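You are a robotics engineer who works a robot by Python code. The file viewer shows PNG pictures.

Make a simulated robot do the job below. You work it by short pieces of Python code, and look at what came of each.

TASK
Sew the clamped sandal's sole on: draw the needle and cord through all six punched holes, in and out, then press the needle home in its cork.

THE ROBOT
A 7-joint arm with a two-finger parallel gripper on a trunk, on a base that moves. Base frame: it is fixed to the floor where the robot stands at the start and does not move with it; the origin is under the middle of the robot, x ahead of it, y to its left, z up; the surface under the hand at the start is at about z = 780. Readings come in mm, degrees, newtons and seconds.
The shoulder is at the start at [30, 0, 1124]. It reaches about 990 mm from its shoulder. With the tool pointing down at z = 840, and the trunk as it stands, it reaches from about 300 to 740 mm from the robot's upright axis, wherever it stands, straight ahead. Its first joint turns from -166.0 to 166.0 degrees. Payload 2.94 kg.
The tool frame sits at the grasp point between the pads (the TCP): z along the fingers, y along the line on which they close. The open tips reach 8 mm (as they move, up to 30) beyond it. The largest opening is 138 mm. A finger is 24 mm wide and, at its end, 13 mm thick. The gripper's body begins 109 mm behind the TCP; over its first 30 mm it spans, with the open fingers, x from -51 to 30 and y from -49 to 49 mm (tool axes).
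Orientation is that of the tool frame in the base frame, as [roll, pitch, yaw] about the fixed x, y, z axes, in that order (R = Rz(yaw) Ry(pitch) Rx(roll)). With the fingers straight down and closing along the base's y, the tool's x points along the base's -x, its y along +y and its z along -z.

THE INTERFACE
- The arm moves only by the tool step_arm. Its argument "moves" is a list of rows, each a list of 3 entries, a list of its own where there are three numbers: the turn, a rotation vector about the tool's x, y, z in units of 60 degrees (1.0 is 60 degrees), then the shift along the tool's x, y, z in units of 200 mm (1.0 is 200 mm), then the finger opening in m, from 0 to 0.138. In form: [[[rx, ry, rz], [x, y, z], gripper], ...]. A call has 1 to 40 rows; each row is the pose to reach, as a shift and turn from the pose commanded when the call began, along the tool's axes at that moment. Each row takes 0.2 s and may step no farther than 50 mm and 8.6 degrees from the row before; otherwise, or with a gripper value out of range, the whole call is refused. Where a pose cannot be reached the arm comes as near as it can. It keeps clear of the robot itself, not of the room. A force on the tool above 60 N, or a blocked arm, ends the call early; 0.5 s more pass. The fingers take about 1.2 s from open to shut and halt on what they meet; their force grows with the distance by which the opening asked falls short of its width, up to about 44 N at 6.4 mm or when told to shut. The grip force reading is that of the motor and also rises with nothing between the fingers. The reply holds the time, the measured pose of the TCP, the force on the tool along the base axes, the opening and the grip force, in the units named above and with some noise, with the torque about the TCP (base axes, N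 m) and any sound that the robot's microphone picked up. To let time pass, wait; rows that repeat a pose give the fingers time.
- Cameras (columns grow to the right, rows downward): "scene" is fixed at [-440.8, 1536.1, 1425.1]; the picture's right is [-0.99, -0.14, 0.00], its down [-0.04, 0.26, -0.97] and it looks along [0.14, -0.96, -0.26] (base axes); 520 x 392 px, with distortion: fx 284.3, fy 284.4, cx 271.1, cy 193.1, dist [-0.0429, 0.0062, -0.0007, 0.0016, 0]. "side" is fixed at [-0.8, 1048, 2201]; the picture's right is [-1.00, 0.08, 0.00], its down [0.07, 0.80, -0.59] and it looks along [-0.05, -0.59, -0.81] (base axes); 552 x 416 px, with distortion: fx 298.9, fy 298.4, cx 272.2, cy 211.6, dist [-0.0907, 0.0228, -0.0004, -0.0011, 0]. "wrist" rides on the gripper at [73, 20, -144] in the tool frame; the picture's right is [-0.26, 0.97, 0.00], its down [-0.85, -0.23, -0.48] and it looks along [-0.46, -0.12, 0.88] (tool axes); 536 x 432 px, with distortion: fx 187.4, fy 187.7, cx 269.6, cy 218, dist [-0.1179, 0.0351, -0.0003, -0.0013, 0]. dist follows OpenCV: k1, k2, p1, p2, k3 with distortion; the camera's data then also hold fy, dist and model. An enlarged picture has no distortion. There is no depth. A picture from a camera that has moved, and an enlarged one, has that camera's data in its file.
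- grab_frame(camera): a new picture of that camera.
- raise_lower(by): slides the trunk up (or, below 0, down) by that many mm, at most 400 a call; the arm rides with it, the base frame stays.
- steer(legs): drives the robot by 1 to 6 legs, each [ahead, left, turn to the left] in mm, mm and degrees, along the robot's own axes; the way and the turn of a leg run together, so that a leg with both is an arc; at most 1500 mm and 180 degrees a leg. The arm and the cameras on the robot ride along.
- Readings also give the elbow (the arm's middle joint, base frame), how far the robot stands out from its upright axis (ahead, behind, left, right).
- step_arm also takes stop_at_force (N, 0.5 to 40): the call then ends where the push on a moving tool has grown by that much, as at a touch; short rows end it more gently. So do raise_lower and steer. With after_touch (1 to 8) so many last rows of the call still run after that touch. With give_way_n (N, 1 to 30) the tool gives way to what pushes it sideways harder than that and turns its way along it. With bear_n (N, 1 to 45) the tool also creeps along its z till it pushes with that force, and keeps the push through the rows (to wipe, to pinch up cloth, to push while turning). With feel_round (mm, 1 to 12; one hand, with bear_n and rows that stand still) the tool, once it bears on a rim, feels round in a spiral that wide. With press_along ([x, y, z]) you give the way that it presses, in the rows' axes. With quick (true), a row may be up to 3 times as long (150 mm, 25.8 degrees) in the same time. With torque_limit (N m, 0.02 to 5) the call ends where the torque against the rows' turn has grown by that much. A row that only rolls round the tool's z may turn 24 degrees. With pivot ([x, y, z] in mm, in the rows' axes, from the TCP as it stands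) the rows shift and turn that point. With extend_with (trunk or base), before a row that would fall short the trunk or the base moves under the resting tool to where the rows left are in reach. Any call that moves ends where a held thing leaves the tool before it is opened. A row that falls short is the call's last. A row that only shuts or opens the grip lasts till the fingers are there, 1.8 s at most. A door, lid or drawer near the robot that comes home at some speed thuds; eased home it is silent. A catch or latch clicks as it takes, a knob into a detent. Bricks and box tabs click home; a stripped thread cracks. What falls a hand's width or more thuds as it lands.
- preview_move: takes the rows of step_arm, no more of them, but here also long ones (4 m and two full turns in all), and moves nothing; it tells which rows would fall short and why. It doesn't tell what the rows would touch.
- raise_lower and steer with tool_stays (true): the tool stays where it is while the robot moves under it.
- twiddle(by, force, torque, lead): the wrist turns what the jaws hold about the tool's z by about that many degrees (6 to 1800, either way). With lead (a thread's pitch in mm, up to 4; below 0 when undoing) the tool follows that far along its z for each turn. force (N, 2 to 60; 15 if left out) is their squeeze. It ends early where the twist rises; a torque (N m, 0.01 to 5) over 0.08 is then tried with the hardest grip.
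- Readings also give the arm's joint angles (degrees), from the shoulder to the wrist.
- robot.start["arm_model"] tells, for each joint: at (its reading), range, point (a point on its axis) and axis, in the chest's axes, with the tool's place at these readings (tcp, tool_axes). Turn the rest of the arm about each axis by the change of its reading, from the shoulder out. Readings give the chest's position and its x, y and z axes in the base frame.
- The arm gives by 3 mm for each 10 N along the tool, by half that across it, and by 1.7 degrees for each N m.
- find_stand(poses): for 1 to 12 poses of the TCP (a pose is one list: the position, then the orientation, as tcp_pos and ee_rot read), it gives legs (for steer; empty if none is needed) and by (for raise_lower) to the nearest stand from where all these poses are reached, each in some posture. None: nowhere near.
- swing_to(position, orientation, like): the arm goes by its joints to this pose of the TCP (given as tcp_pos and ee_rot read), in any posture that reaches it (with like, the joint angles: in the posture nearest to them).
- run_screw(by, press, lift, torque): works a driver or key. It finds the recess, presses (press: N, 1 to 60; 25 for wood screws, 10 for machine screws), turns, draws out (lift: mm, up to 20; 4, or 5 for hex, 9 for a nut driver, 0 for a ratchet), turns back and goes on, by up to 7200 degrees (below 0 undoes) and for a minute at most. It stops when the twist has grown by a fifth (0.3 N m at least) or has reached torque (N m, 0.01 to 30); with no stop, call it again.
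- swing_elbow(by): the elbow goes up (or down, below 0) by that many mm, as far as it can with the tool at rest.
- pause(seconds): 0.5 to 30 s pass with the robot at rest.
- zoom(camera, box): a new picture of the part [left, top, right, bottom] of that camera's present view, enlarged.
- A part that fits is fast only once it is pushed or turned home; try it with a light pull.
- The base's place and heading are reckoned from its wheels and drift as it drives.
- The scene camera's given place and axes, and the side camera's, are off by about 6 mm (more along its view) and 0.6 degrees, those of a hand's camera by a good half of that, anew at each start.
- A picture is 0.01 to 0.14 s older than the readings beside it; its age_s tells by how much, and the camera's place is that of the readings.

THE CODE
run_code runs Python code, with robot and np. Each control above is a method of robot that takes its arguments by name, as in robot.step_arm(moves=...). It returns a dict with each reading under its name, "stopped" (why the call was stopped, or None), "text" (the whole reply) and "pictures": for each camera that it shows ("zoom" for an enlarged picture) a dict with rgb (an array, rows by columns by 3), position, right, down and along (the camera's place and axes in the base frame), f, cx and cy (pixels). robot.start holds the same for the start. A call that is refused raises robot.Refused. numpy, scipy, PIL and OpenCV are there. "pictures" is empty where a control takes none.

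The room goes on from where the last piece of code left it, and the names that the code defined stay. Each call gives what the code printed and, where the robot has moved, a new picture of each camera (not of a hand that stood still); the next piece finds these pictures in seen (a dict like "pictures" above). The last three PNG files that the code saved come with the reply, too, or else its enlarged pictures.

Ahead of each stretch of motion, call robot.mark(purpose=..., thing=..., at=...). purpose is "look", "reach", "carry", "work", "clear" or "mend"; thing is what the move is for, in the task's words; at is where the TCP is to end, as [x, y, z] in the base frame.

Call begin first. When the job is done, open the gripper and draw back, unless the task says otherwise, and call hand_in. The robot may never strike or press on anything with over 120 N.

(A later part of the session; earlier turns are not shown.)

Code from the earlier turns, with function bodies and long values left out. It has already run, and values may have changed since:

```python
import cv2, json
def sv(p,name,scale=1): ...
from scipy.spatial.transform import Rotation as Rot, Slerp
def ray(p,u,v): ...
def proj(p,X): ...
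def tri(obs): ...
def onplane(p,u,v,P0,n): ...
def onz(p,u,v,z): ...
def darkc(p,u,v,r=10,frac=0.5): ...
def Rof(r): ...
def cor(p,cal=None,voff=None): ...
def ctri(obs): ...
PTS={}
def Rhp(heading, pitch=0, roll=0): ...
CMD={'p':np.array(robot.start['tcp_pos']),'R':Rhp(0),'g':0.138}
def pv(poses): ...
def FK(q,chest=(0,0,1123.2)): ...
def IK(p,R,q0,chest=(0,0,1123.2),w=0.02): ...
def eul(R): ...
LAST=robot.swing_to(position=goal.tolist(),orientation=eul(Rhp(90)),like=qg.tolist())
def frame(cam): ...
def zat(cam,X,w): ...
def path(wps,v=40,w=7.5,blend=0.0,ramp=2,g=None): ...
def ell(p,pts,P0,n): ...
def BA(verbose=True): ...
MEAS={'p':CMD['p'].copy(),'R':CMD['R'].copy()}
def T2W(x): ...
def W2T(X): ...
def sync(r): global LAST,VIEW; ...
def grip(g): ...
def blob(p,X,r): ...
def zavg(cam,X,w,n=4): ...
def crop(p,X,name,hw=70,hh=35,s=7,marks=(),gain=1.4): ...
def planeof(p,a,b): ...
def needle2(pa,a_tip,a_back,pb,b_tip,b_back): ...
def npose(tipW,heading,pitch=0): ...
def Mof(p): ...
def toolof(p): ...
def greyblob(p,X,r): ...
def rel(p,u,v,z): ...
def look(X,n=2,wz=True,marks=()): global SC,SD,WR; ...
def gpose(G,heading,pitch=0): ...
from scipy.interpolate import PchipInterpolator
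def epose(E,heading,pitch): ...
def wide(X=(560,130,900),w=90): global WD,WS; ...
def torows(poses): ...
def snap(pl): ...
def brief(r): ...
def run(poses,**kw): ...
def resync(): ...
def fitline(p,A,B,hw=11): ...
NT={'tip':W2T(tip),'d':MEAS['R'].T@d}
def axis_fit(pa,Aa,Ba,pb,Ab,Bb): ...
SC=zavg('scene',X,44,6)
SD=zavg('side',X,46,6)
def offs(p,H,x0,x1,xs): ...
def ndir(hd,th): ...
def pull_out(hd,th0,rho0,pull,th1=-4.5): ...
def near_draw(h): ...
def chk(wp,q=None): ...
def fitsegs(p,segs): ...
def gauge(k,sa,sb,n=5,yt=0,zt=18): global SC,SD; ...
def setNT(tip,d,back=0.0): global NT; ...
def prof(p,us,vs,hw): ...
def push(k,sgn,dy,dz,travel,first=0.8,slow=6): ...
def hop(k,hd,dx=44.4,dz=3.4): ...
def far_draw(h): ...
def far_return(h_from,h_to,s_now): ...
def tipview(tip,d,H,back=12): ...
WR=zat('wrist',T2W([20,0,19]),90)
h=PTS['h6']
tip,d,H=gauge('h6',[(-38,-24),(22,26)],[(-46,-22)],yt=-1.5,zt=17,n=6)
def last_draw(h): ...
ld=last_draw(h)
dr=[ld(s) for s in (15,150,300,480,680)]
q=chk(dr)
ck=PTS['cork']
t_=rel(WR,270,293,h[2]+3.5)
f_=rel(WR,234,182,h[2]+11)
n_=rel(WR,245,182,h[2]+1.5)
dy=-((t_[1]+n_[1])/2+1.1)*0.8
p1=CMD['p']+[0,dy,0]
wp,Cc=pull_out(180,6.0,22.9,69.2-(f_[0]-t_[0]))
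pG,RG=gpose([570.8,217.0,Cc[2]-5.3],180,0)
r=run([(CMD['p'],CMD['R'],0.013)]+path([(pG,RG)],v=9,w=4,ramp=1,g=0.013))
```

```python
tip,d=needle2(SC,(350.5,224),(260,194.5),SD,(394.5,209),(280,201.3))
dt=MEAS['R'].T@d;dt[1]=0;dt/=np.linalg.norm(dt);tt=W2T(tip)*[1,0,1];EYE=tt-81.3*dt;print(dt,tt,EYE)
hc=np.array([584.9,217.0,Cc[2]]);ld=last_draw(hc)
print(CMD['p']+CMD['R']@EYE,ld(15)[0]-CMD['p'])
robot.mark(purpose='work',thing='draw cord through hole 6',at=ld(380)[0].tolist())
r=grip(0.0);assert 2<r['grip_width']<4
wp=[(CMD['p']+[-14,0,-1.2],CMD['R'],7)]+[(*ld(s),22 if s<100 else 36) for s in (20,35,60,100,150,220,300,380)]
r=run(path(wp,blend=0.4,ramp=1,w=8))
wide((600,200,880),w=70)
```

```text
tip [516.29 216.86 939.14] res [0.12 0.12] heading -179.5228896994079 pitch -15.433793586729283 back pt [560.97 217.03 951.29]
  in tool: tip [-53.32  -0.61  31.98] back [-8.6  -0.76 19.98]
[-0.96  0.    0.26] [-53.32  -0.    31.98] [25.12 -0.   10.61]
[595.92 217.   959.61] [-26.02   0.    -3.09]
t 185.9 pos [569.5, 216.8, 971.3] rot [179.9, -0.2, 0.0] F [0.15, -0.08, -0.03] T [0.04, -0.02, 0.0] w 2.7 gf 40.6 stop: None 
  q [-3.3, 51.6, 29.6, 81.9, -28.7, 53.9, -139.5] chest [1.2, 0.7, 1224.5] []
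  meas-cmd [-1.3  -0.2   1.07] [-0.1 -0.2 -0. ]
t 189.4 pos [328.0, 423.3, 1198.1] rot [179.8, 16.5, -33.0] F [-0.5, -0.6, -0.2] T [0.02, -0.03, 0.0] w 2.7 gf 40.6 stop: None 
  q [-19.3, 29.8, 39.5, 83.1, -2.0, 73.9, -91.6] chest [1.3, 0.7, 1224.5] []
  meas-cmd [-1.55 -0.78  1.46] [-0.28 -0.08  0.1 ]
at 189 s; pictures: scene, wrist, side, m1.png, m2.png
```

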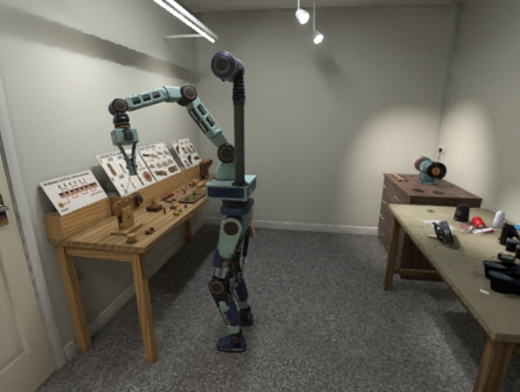

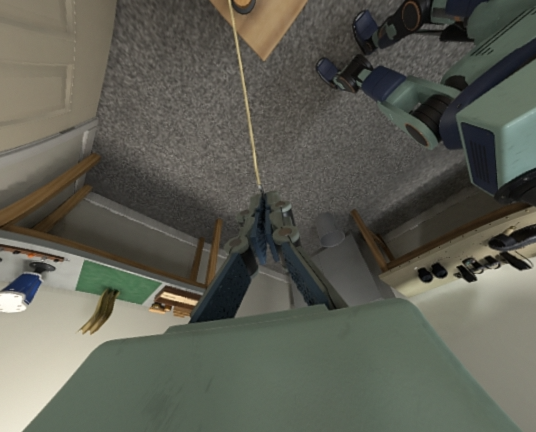

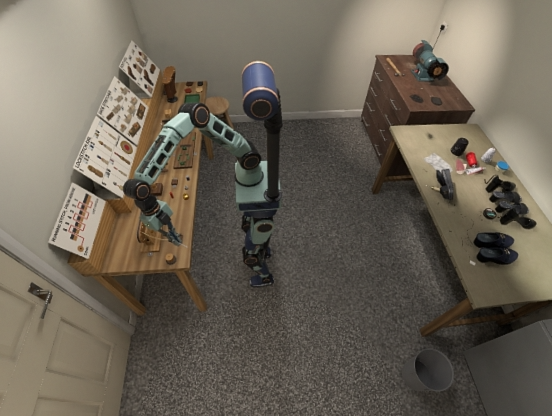

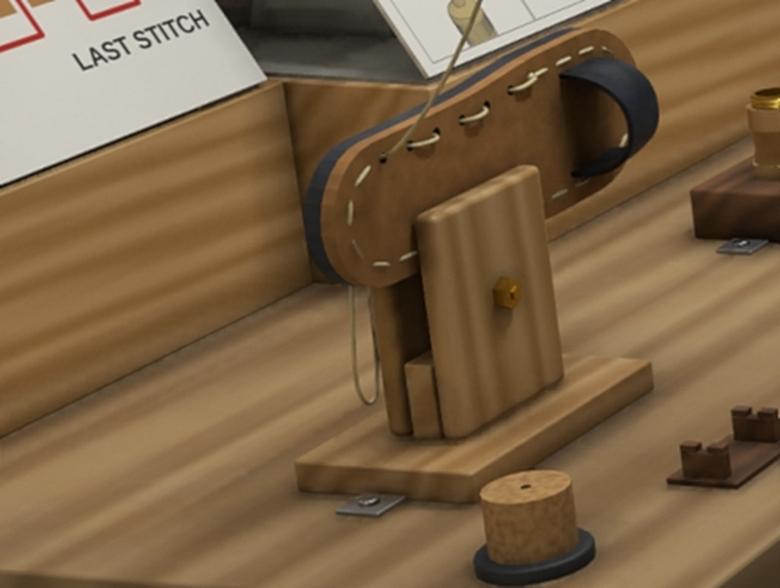

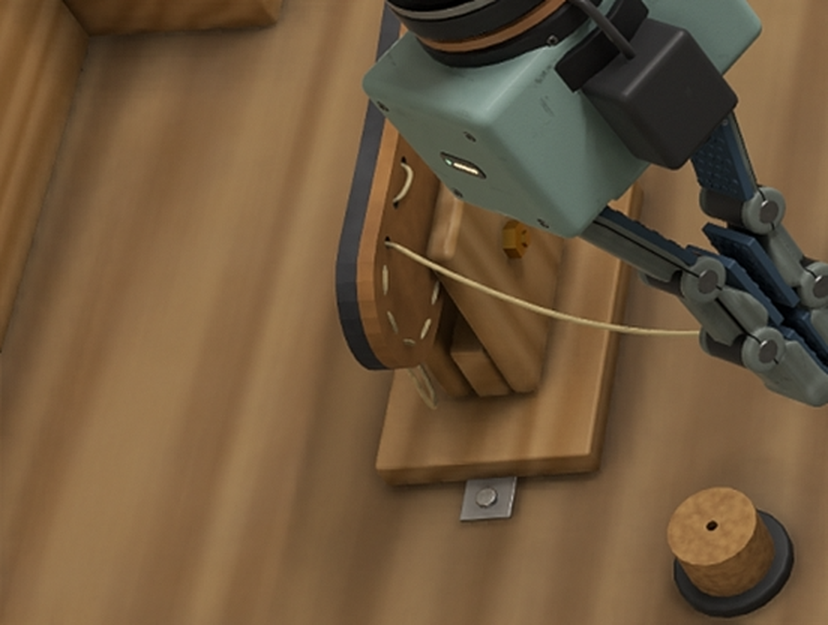

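```python
robot.mark(purpose='work',thing='draw stitch 6 tight',at=ld(668)[0].tolist())
r=pv([ld(s) for s in (460,550,635,690)]);assert 'every row' in r['text']
r=run(path([ld(s) for s in (460,550,635)],v=35,ramp=1))
assert np.linalg.norm(r['ft_force'])<3
r=run(path([ld(s) for s in (660,688)],v=4.5,ramp=0),stop_at_force=6.5)
print('s',np.linalg.norm(T2W(EYE)-h))
wide(h+[0,-40,0],w=46)
```

```text
every row is in reach
t 191.8 pos [200.3, 589.1, 1347.7] rot [179.9, 25.5, -43.3] F [0.3, 0.7, -0.5] T [-0.03, 0.01, 0.0] w 2.7 gf 40.0 stop: None 
  q [-45.5, 37.4, 40.1, 47.5, -1.0, 88.8, -60.1] chest [1.2, 0.6, 1224.5] []
  meas-cmd [-0.33  0.96  0.89] [-0.11  0.02  0.22]
t 194.3 pos [185.7, 608.7, 1365.2] rot [179.9, 26.5, -44.7] F [3.4, -2.9, -2.9] T [-0.02, -0.06, -0.01] w 2.7 gf 40.6 stop: stopped in row 10: the force on the tool changed by as much as was asked; the commanded pose now lies on the row's line, as far along as the tool got 
  q [-51.2, 40.7, 39.0, 37.9, -2.6, 92.8, -56.4] chest [1.8, 0.5, 1224.5] []
  meas-cmd [ 0.91  0.77 -0.04] [-0.22 -0.1  -0.38]
s 665.5178492130519
at 194 s; pictures: scene, wrist, side, m1.png, m2.png
```

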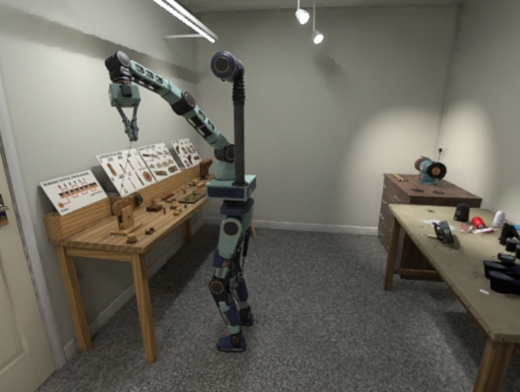

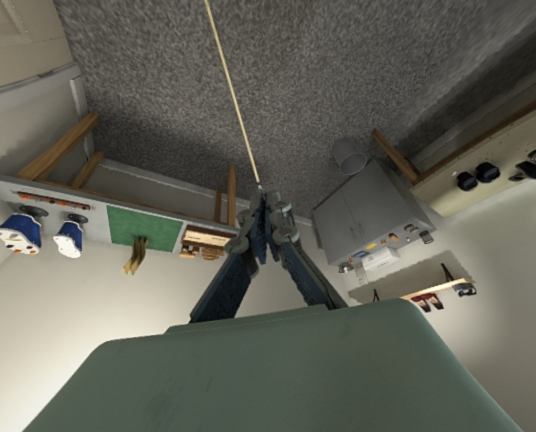

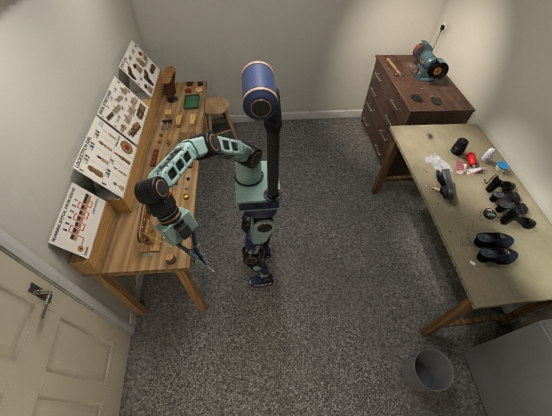

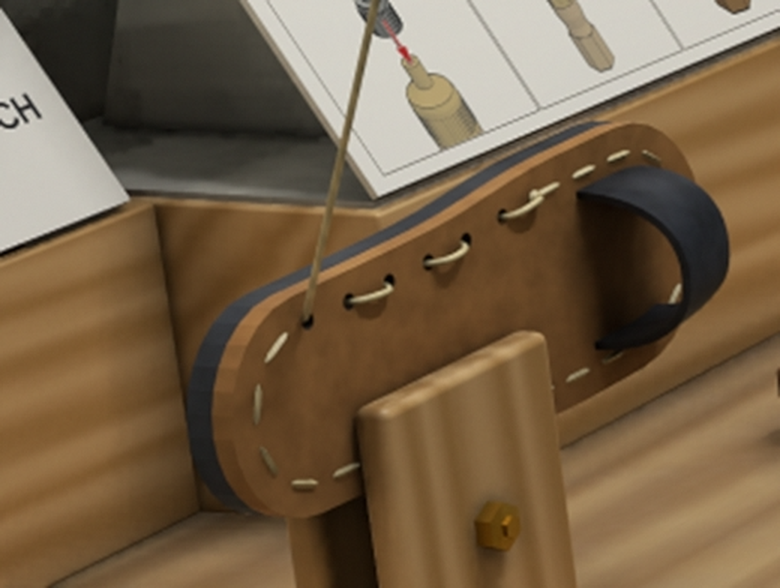

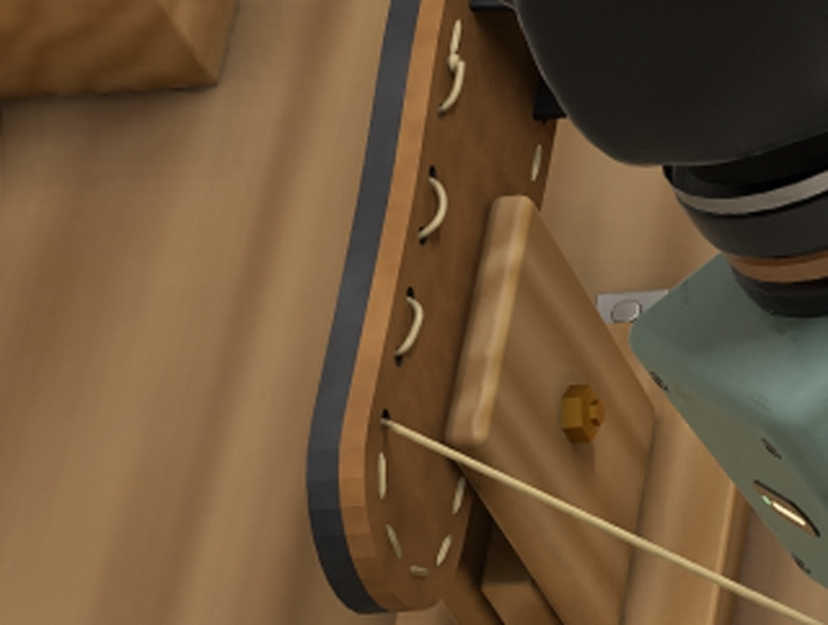

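```python
resync();ck=PTS['cork'];pv_=-(90-np.degrees(np.arcsin(dt[2])));print(pv_)
HD=170
ret=[epose([370,400,1300],148,-8),epose([500,262,1200],160,-42),epose([515,245,1070],166,-66),epose([485,280,975],HD,pv_),epose(ck+[0,0,81.3+20],HD,pv_)]
rows=path(ret,v=38,w=7,blend=1.2,ramp=2);print(len(rows))
q=np.array(LAST['joint angles'])
for p,R,g in rows:
    q,e=IK(p,R,q,chest=LAST['chest position']);J=FK(q,LAST['chest position'])[2];print(p.round(0),q.round(0),round(e,1),'elbow',J[3].round(0),'wrist',J[5].round(0))
r=pv([(p,R) for p,R,g in rows]+[epose(ck+[0,0,43],HD,pv_)])
```

```text
-74.7649444446045
23
[ 194.  599. 1362.] [-50.  40.  39.  40.  -3.  93. -58.] 0.0 elbow [ 176.  206. 1485.] wrist [ 275.  520. 1609.]
[ 209.  580. 1357.] [-49.  38.  38.  42.  -4.  94. -60.] 0.0 elbow [ 177.  197. 1491.] wrist [ 281.  511. 1610.]
[ 233.  552. 1348.] [-46.  36.  37.  46.  -7.  95. -64.] 0.0 elbow [ 178.  183. 1500.] wrist [ 289.  499. 1609.]
[ 256.  524. 1340.] [-44.  34.  36.  50.  -9.  96. -68.] 0.0 elbow [ 178.  170. 1509.] wrist [ 296.  487. 1606.]
[ 280.  496. 1331.] [-42.  31.  35.  54. -12.  96. -72.] 0.0 elbow [ 176.  156. 1517.] wrist [ 301.  474. 1602.]
[ 303.  468. 1323.] [-40.  29.  34.  59. -15.  95. -76.] 0.0 elbow [ 173.  143. 1525.] wrist [ 307.  461. 1595.]
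[ 326.  440. 1314.] [-38.  27.  33.  64. -18.  93. -79.] 0.0 elbow [ 169.  130. 1533.] wrist [ 311.  447. 1586.]
[ 349.  413. 1302.] [-36.  24.  32.  70. -21.  90. -82.] 0.0 elbow [ 163.  117. 1541.] wrist [ 313.  433. 1571.]
[ 371.  388. 1286.] [-34.  22.  31.  77. -25.  85. -84.] 0.0 elbow [ 154.  104. 1549.] wrist [ 312.  419. 1549.]
[ 393.  364. 1266.] [-33.  19.  30.  84. -30.  79. -85.] 0.0 elbow [ 146.   94. 1555.] wrist [ 309.  404. 1522.]
[ 414.  340. 1247.] [-32.  17.  29.  91. -35.  73. -84.] 0.0 elbow [ 139.   86. 1559.] wrist [ 306.  387. 1492.]
[ 436.  316. 1227.] [-31.  16.  27.  98. -42.  67. -82.] 0.0 elbow [ 134.   80. 1562.] wrist [ 305.  370. 1460.]
[ 456.  292. 1207.] [-31.  15.  25. 105. -50.  61. -78.] 0.0 elbow [ 132.   78. 1563.] wrist [ 303.  351. 1424.]
[ 472.  275. 1181.] [-32.  16.  23. 112. -61.  57. -70.] 0.0 elbow [ 137.   82. 1561.] wrist [ 297.  337. 1380.]
[ 482.  265. 1149.] [-35.  20.  20. 117. -74.  55. -56.] 0.0 elbow [ 149.   96. 1553.] wrist [ 286.  328. 1327.]
[ 487.  259. 1112.] [-38.  25.  18. 122. -88.  58. -41.] 0.0 elbow [ 171.  121. 1536.] wrist [ 272.  322. 1266.]
[ 491.  255. 1076.] [ -40.   33.   16.  125. -100.   63.  -28.] 0.0 elbow [ 195.  152. 1509.] wrist [ 260.  317. 1205.]
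[ 490.  257. 1040.] [ -43.   41.   14.  125. -107.   70.  -18.] 0.0 elbow [ 216.  186. 1474.] wrist [ 247.  315. 1149.]
[ 483.  265. 1005.] [ -47.   49.   12.  123. -111.   76.  -11.] 0.0 elbow [ 229.  219. 1435.] wrist [ 233.  319. 1097.]
[473. 277. 970.] [ -50.   57.   11.  120. -112.   80.   -7.] 0.0 elbow [ 234.  248. 1393.] wrist [ 218.  326. 1051.]
[464. 287. 935.] [ -52.   64.   11.  116. -112.   83.   -4.] 0.0 elbow [ 235.  271. 1353.] wrist [ 206.  333. 1008.]
[459. 293. 912.] [ -53.   68.   11.  113. -112.   84.   -3.] 0.0 elbow [ 234.  281. 1328.] wrist [200. 339. 983.]
[456. 296. 900.] [ -54.   70.   11.  112. -112.   84.   -3.] 0.0 elbow [ 234.  286. 1317.] wrist [198. 341. 971.]
every row is in reach
at 194 s; pictures: scene, wrist, side
```

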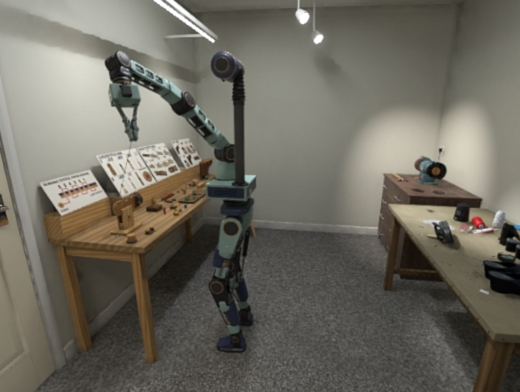

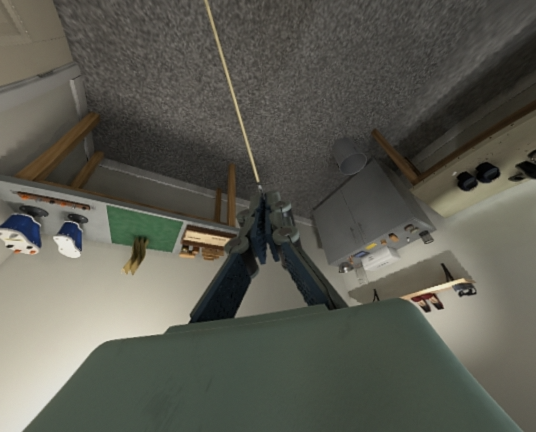

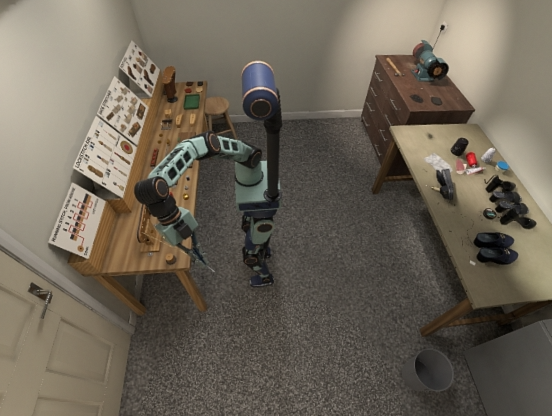

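```python
robot.mark(purpose='carry',thing='needle to its cork',at=ret[-1][0].tolist())
r=run(rows);resync()
def corkview(n=5,marks=()):
    global SC,SD
    X=ck+[0,0,30];SC=zavg('scene',X,44,n);SD=zavg('side',X,46,n)
    crop(SC,X+[0,0,10],'m1.png',hw=90,hh=150,s=3,marks=marks,gain=1.2);crop(SD,X,'m2.png',hw=90,hh=110,s=4,marks=marks,gain=1.2)
corkview(marks=[ck,T2W(tt),T2W(EYE)])
WR=zat('wrist',ck+[0,0,20],120);sv(WR,'m3.png',1.5)
```

```text
t 199.4 pos [450.2, 299.9, 896.9] rot [-178.3, -74.2, -11.4] F [0.1, -0.7, -0.1] T [-0.02, 0.03, -0.01] w 2.7 gf 40.4 stop: None 
  q [-55.1, 69.8, 9.7, 111.4, -111.4, 83.0, -2.1] chest [1.2, 0.5, 1224.6] []
  meas-cmd [-5.96  4.   -2.87] [0.55 0.47 0.24]
at 200 s; pictures: scene, wrist, side, m1.png, m2.png, m3.png
```

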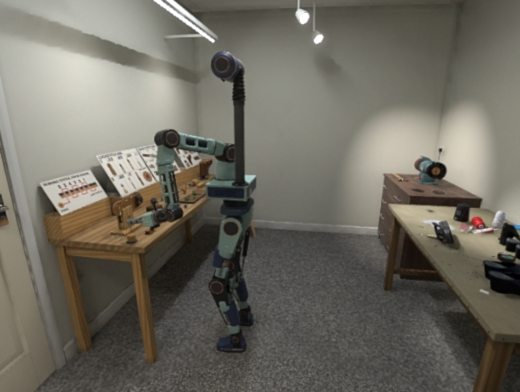

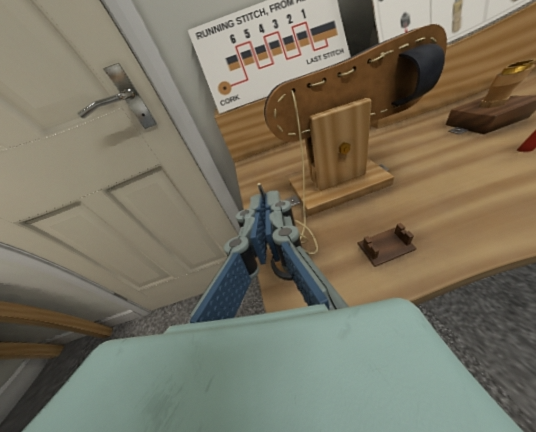

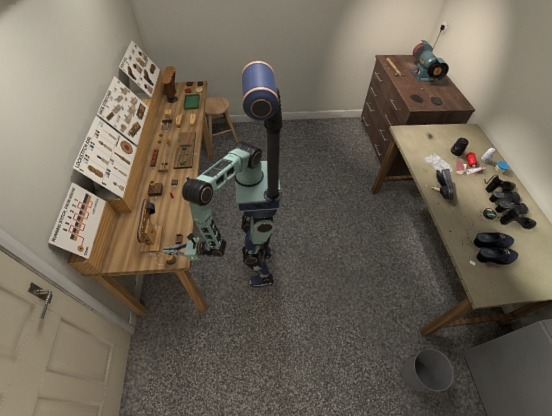

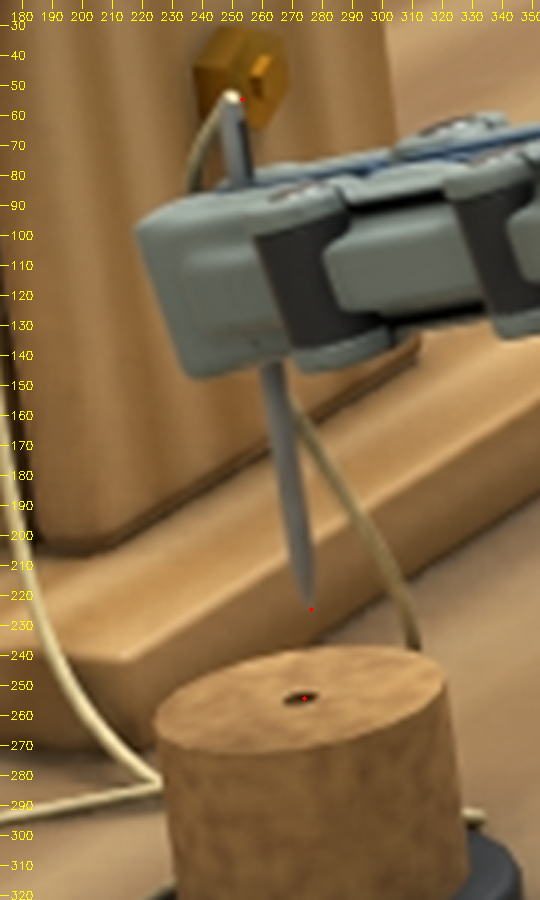

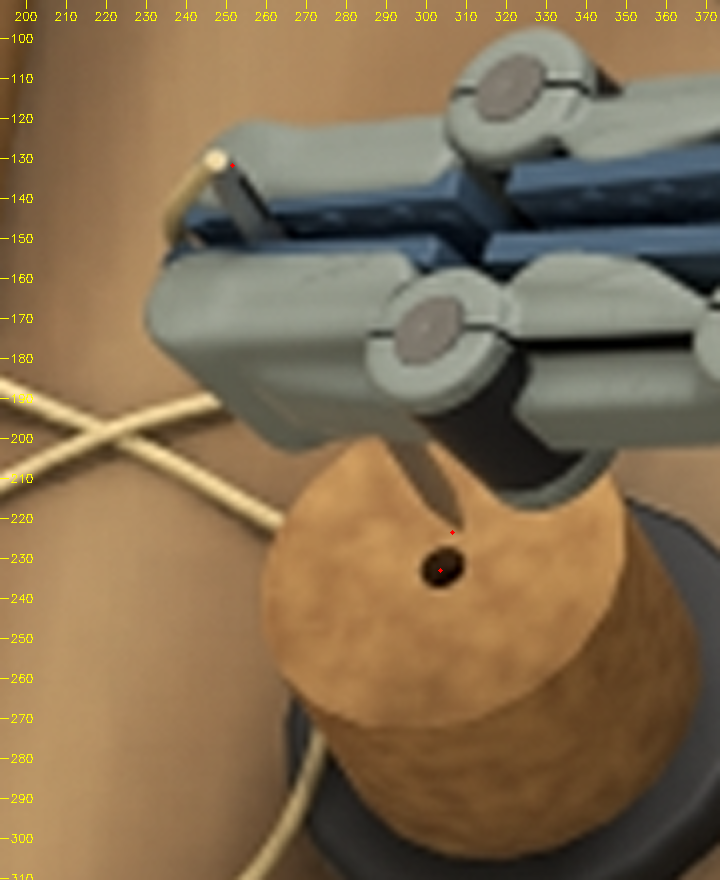

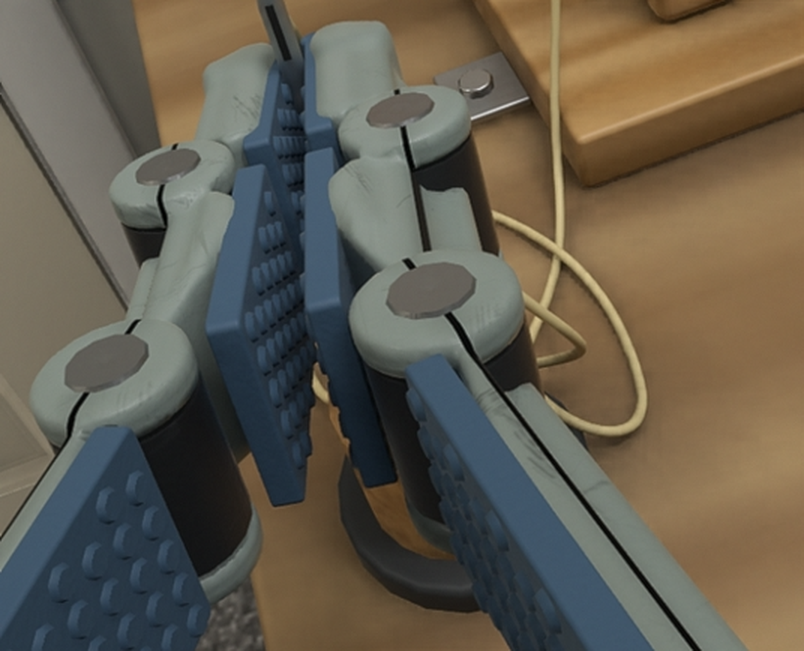

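```python
tip,d=needle2(SC,(276,224),(250,55.5),SD,(308.5,223),(248.3,132))
eye=ctri([(SC,250,55.5),(SD,248.3,132)]);print(eye,np.linalg.norm(eye[0]-tip))
d=(tip-eye[0])/np.linalg.norm(tip-eye[0]);print('d',d*100,'model',MEAS['R']@dt*100)
CK=ctri([(SC,*blob(SC,ck,10)),(SD,*blob(SD,ck,8))]);print(CK,blob(SC,ck,10),blob(SD,ck,8));CK=CK[0]
d=0.6*d+0.4*MEAS['R']@dt;d/=np.linalg.norm(d)
setNT(tip,d)
a=np.cross(d,[0,0,-1]);RC=Rot.from_rotvec(a).as_matrix()@CMD['R'];pC=CK+[0,0,4]-RC@NT['tip'];print(np.degrees(a),pC-CMD['p'])
robot.mark(purpose='carry',thing='needle to its cork',at=pC.tolist())
r=run(path([(pC,RC)],v=5,ramp=1))
corkview(n=6)
crop(SC,CK+[0,0,8],'m1.png',hw=35,hh=35,s=10,marks=[CK,CK+[0,0,4],CK+[0,0,20]],gain=1.3);crop(SD,CK+[0,0,6],'m2.png',hw=35,hh=35,s=10,marks=[CK,CK+[0,0,4],CK+[0,0,20]],gain=1.3)
```

```text
tip [465.56 297.93 837.53] res [0.47 0.47] heading 133.20600404021437 pitch -81.06842100828113 back pt [462.81 304.89 920.98]
  in tool: tip [-52.92  -0.18  31.05] back [26.27 -7.25  4.6 ]
(array([468.69, 296.49, 917.62]), array([0.25, 0.25])) 80.15787161780554
d [ -3.9    1.8  -99.91] model [ -0.82   0.96 -99.99]
(array([472.82, 292.95, 819.99]), array([0.47, 0.47])) (np.float64(272.779636991658), np.float64(254.4445385818561)) (np.float64(304.29381355128936), np.float64(232.55224374932587))
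[-0.84 -1.53 -0.  ] [  5.68  -4.11 -14.01]
t 201.2 pos [457.5, 296.4, 883.3] rot [179.8, -76.0, -9.5] F [0.5, 0.0, -0.4] T [-0.01, 0.0, -0.03] w 2.7 gf 40.5 stop: None 
  q [-55.6, 73.0, 8.3, 108.7, -111.8, 84.1, -1.6] chest [1.2, 0.8, 1224.6] []
  meas-cmd [1.62 0.61 0.41] [ 0.03 -0.15  0.07]
at 201 s; pictures: scene, wrist, side, m1.png, m2.png
```

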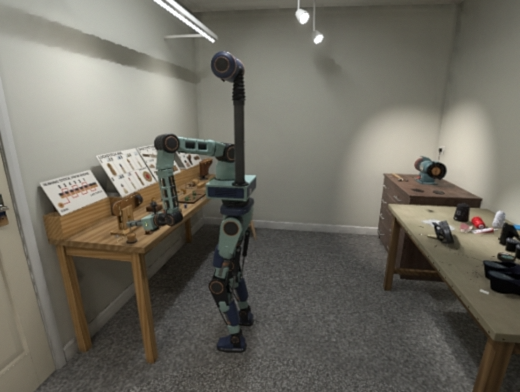

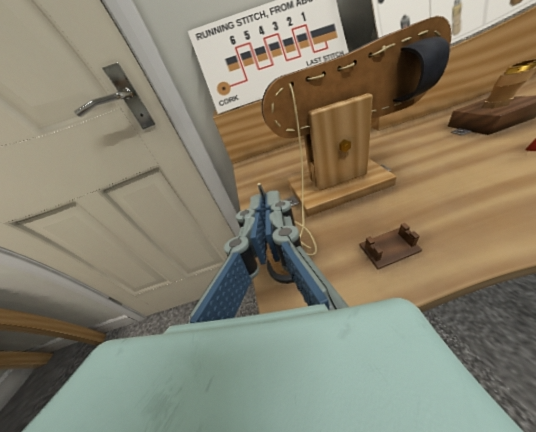

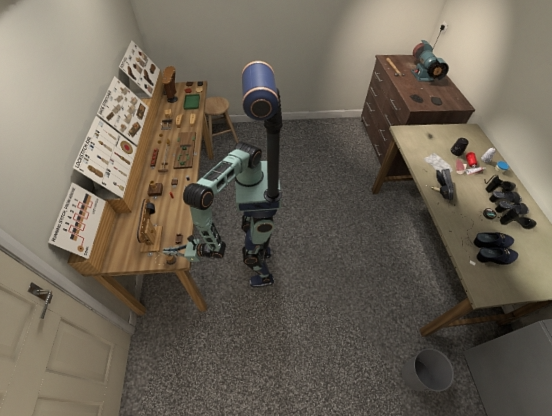

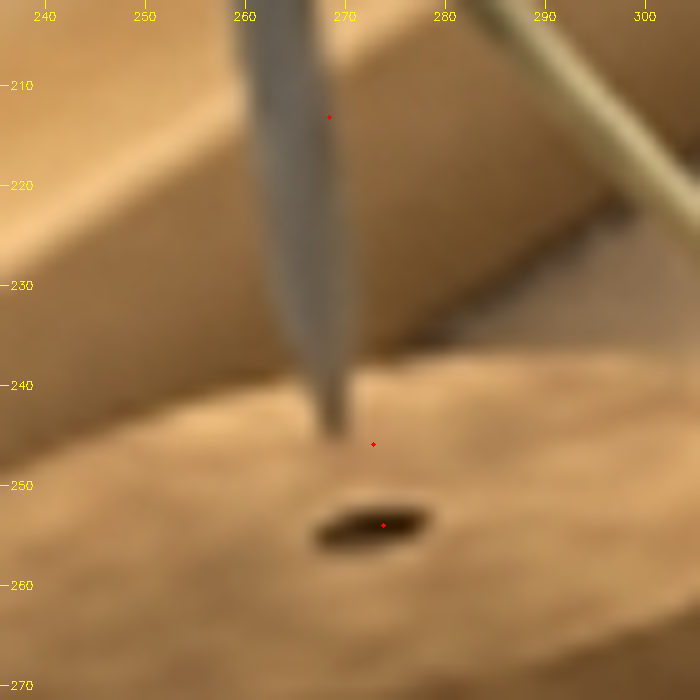

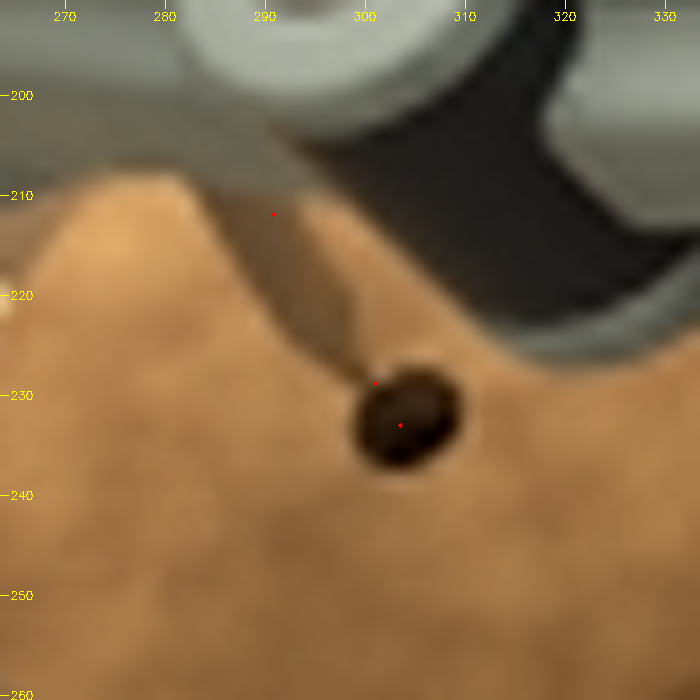

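```python
e=ctri([(SC,269,245.3),(SD,300,228.7)])[0]-CK;print(e)
tgt=CMD['p']-[e[0],e[1],e[2]-1.0]
robot.mark(purpose='carry',thing='needle to its cork',at=tgt.tolist())
r=run([((CMD['p']+tgt)/2,CMD['R'],0.0),(tgt,CMD['R'],0.0)])
corkview(n=6)
crop(SC,CK+[0,0,8],'m1.png',hw=35,hh=35,s=10,marks=[CK,CK+[0,0,10],CK+[0,0,20]],gain=1.3);crop(SD,CK+[0,0,6],'m2.png',hw=35,hh=35,s=10,marks=[CK,CK+[0,0,10],CK+[0,0,20]],gain=1.3)
```

```text
[0.63 0.62 4.76]
t 201.9 pos [456.9, 295.3, 880.0] rot [179.7, -76.1, -9.4] F [-0.2, 0.4, -0.2] T [-0.02, 0.01, 0.01] w 2.7 gf 40.3 stop: None 
  q [-55.7, 73.6, 8.2, 108.5, -111.9, 84.1, -1.2] chest [1.1, 0.6, 1224.6] []
  meas-cmd [1.65 0.13 0.87] [-0.01 -0.25  0.07]
at 202 s; pictures: scene, wrist, side, m1.png, m2.png
```

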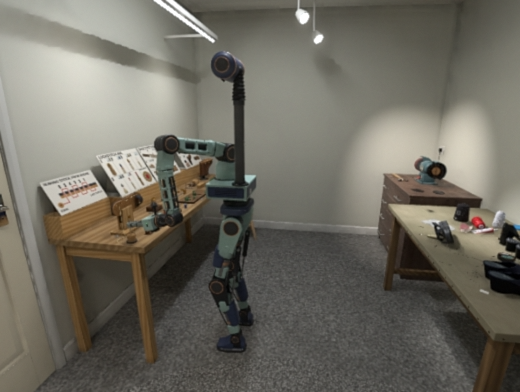

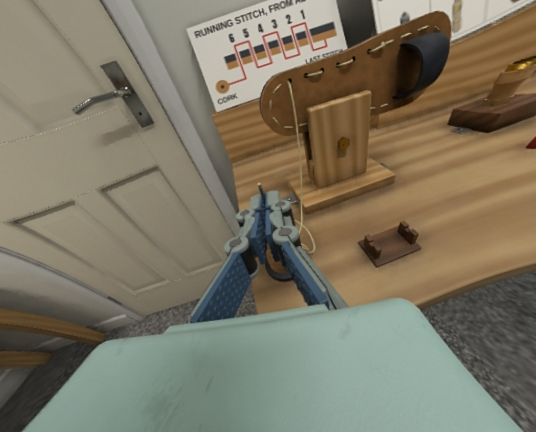

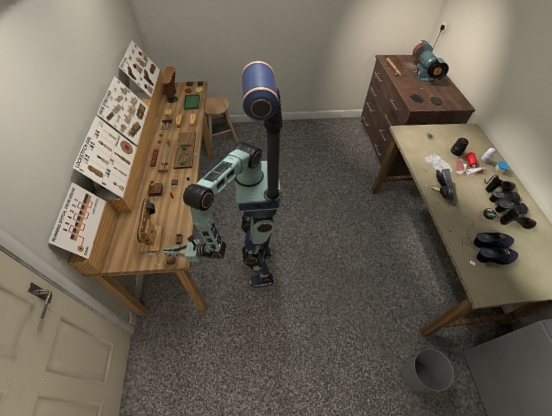

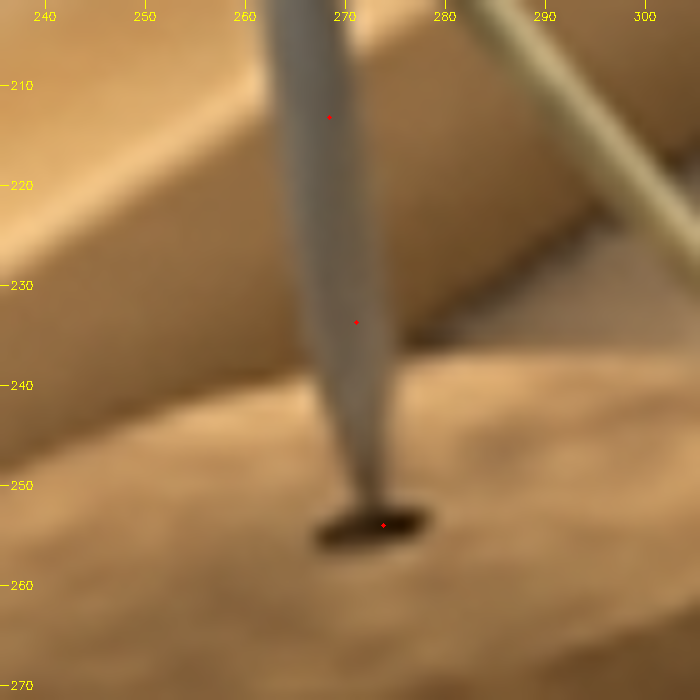

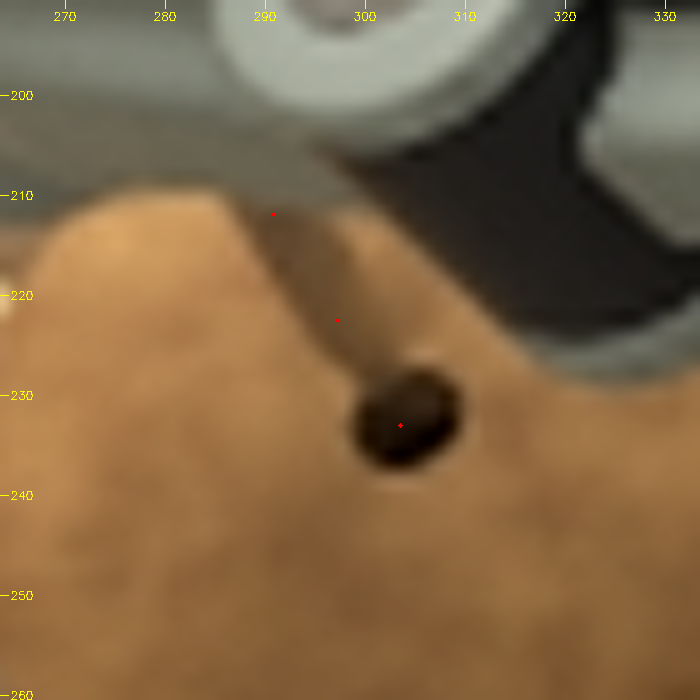

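```python
P0=CMD['p'].copy();Z0=MEAS['p'][2]-1.0
robot.mark(purpose='work',thing='press needle home in its cork',at=(P0+[0,0,-30]).tolist())
r=run(path([(P0+[0,0,-6],CMD['R'],1.5),(P0+[0,0,-36],CMD['R'],2.5)],ramp=0),stop_at_force=9)
print('depth',Z0-MEAS['p'][2],r['text'])
corkview(n=3,marks=[CK])
```

```text
t 204.7 pos [455.6, 297.4, 863.6] rot [179.6, -76.2, -9.4] F [-1.9, -1.4, 3.1] T [-0.05, -0.07, -0.01] w 2.7 gf 40.9 stop: stopped in row 11: the force on the tool changed by as much as was asked; the commanded pose now lies on the row's line, as far along as the tool got 
  q [-56.2, 76.3, 7.8, 106.1, -111.8, 84.2, -0.8] chest [0.8, 0.4, 1224.5] [('heard', 'snap')]
  meas-cmd [0.35 2.23 0.  ] [-0.05 -0.34 -0.03]
depth 15.399999999999977 t: 204.7
tcp_pos: [455.6, 297.4, 863.6]
ee_rot: [179.6, -76.2, -9.4]
ft_force: [-1.9, -1.4, 3.1]
torque: [-0.05, -0.07, -0.01]
grip_width: 2.7
grip_force: 40.9
joint angles: [-56.2, 76.3, 7.8, 106.1, -111.8, 84.2, -0.8]
elbow: [224.0, 301.2, 1278.0]
joints allow a turn about the tool's z of: [190.0, -170.0]
trunk travel left (down, up): [-444.0, 10.0]
robot x, y, heading: [-0.1, -0.3, -0.1]
stands out: [487.0, 283.0, 394.0, 283.0]
chest position: [0.8, 0.4, 1224.5]
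chest axes: [[1.0, 0.0, 0.0005], [0.0, 1.0, 0.0002], [-0.0005, -0.0002, 1.0]]
heard: snap
stopped in row 11: the force on the tool changed by as much as was asked; the commanded pose now lies on the row's line, as far along as the tool got
at 205 s; pictures: scene, wrist, side, m1.png, m2.png
```

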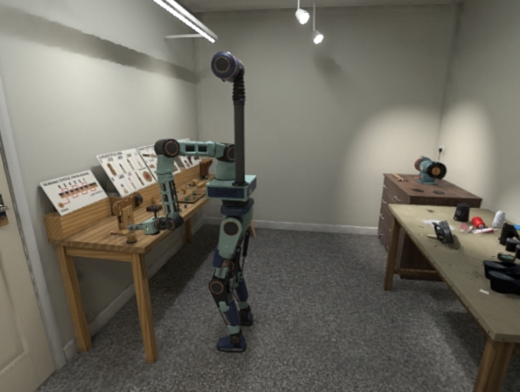

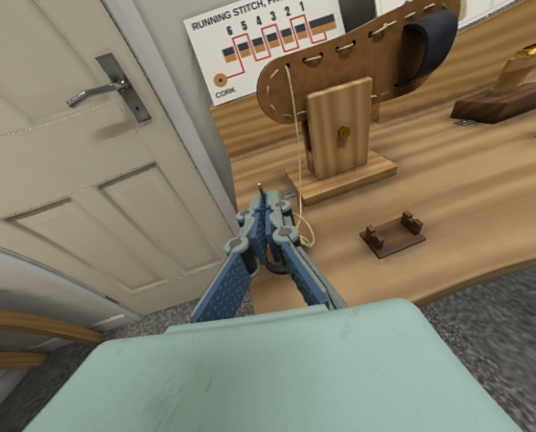

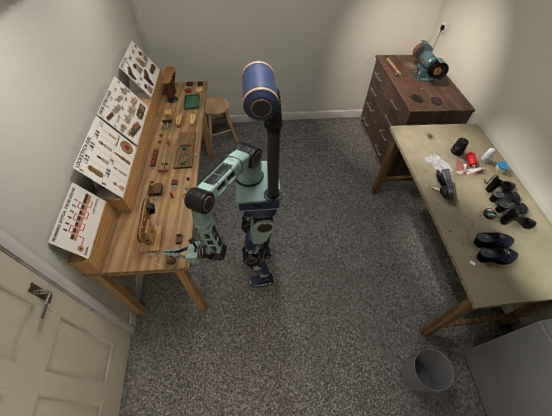

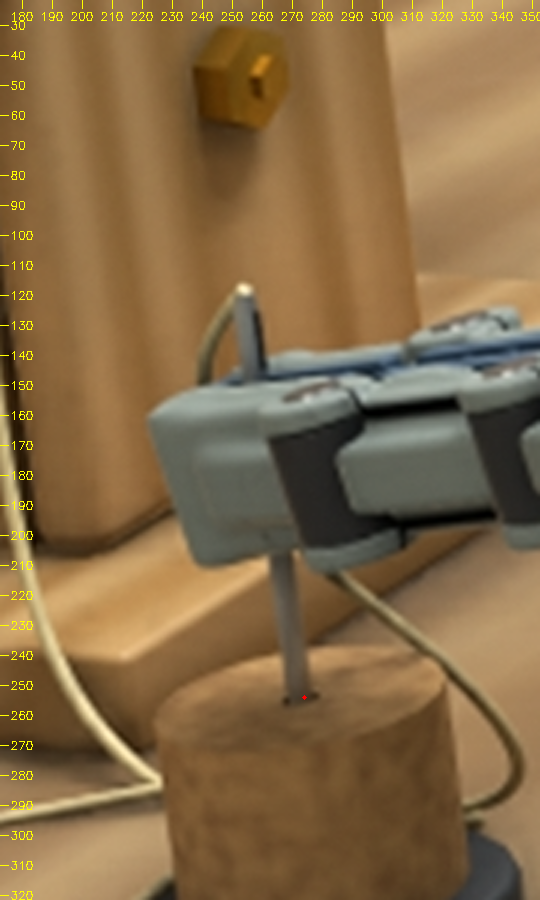

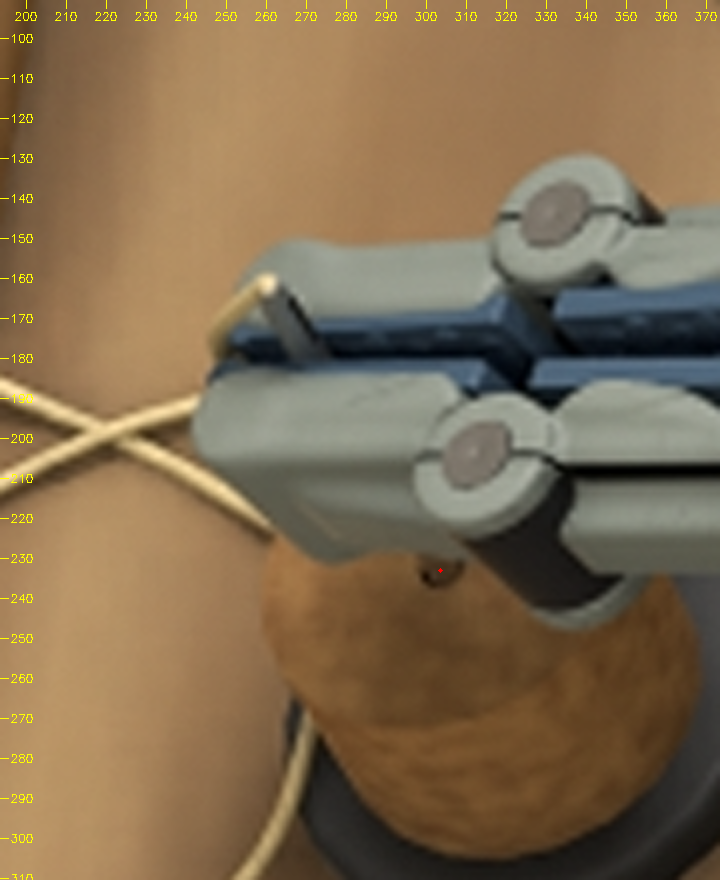

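```python
def eyepos():
    out=[]
    for p in (SC,SD):
        u,v=proj(cor(p),CK+[1,0,65]);g=np.asarray(p['rgb'],float);u0,v0=int(u),int(v);w=cv2.GaussianBlur(g[:,:,0]+g[:,:,1],(0,0),1)[v0-14:v0+15,u0-10:u0+11]
        wt=np.clip(w-(w.max()-25),0,None);yy,xx=np.mgrid[-14:15,-10:11];out.append((p,u0+(wt*xx).sum()/wt.sum(),v0+(wt*yy).sum()/wt.sum()))
    return ctri(out)[0]-CK
print('eye over cork',eyepos())
robot.mark(purpose='work',thing='press needle home in its cork',at=(CMD['p']+[0,0,-3]).tolist())
r=run(path([(CMD['p']+[0,0,-3.0],CMD['R'])],v=0.75,ramp=0),stop_at_force=14)
corkview(n=3,marks=[CK]);print('eye over cork',eyepos())
```

```text
eye over cork [ 0.33  0.2  66.39]
t 205.7 pos [455.4, 297.3, 863.5] rot [-180.0, -76.5, -9.8] F [-4.1, -0.3, 9.3] T [-0.02, -0.08, -0.01] w 2.7 gf 40.7 stop: None 
  q [-56.3, 76.5, 7.8, 106.0, -111.9, 84.4, -0.7] chest [-1.0, -0.3, 1223.9] []
  meas-cmd [0.15 2.13 2.9 ] [-0.01 -0.65 -0.04]
eye over cork [ 0.15  0.08 66.34]
at 206 s; pictures: scene, wrist, side, m1.png, m2.png
```

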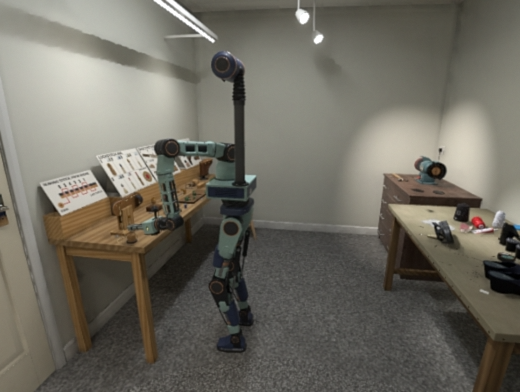

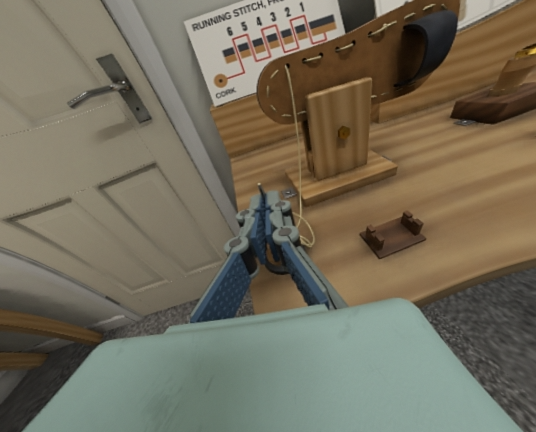

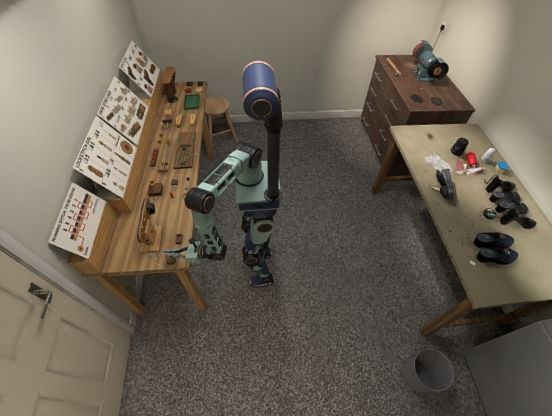

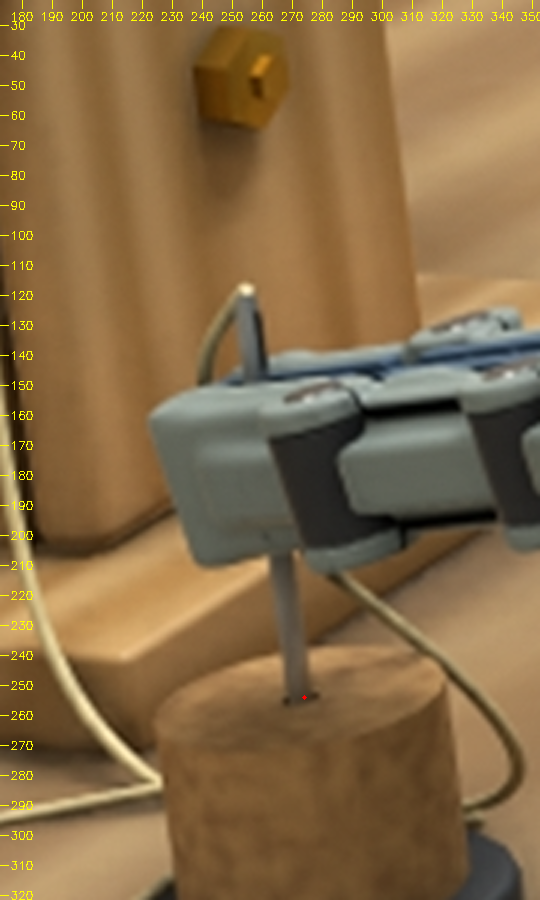

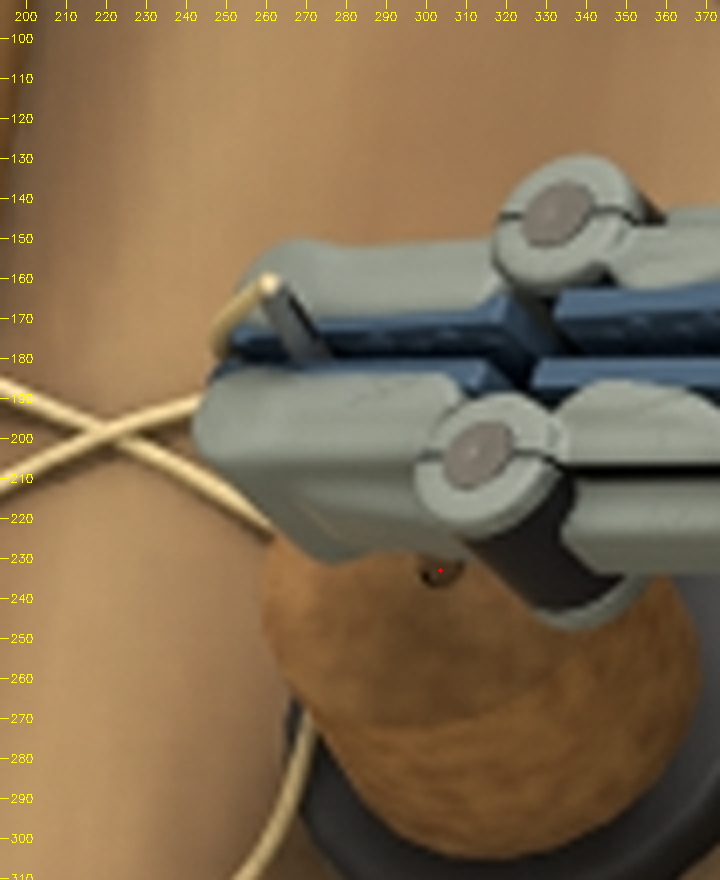

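```python
p0=CMD['p'].copy()
robot.mark(purpose='work',thing='light pull on the needle in its cork',at=(p0+[0,0,5.6]).tolist())
r=run([(p0+[-0.2,0,z],CMD['R'],0.0) for z in (1.5,3,4.2,5,5.6,5.6)])
corkview(n=3,marks=[CK]);print('eye over cork',eyepos())
```

```text
t 207.1 pos [456.8, 296.0, 864.1] rot [-180.0, -75.9, -9.7] F [-2.5, 1.3, 1.2] T [0.1, 0.12, 0.04] w 2.7 gf 40.1 stop: None 
  q [-56.0, 75.8, 7.8, 106.6, -112.1, 83.7, -0.8] chest [0.2, 1.1, 1223.6] [('heard', 'pop')]
  meas-cmd [ 1.75  0.83 -2.1 ] [ 0.09 -0.06  0.06]
eye over cork [ 1.53 -0.11 67.26]
at 207 s; pictures: scene, wrist, side, m1.png, m2.png
```

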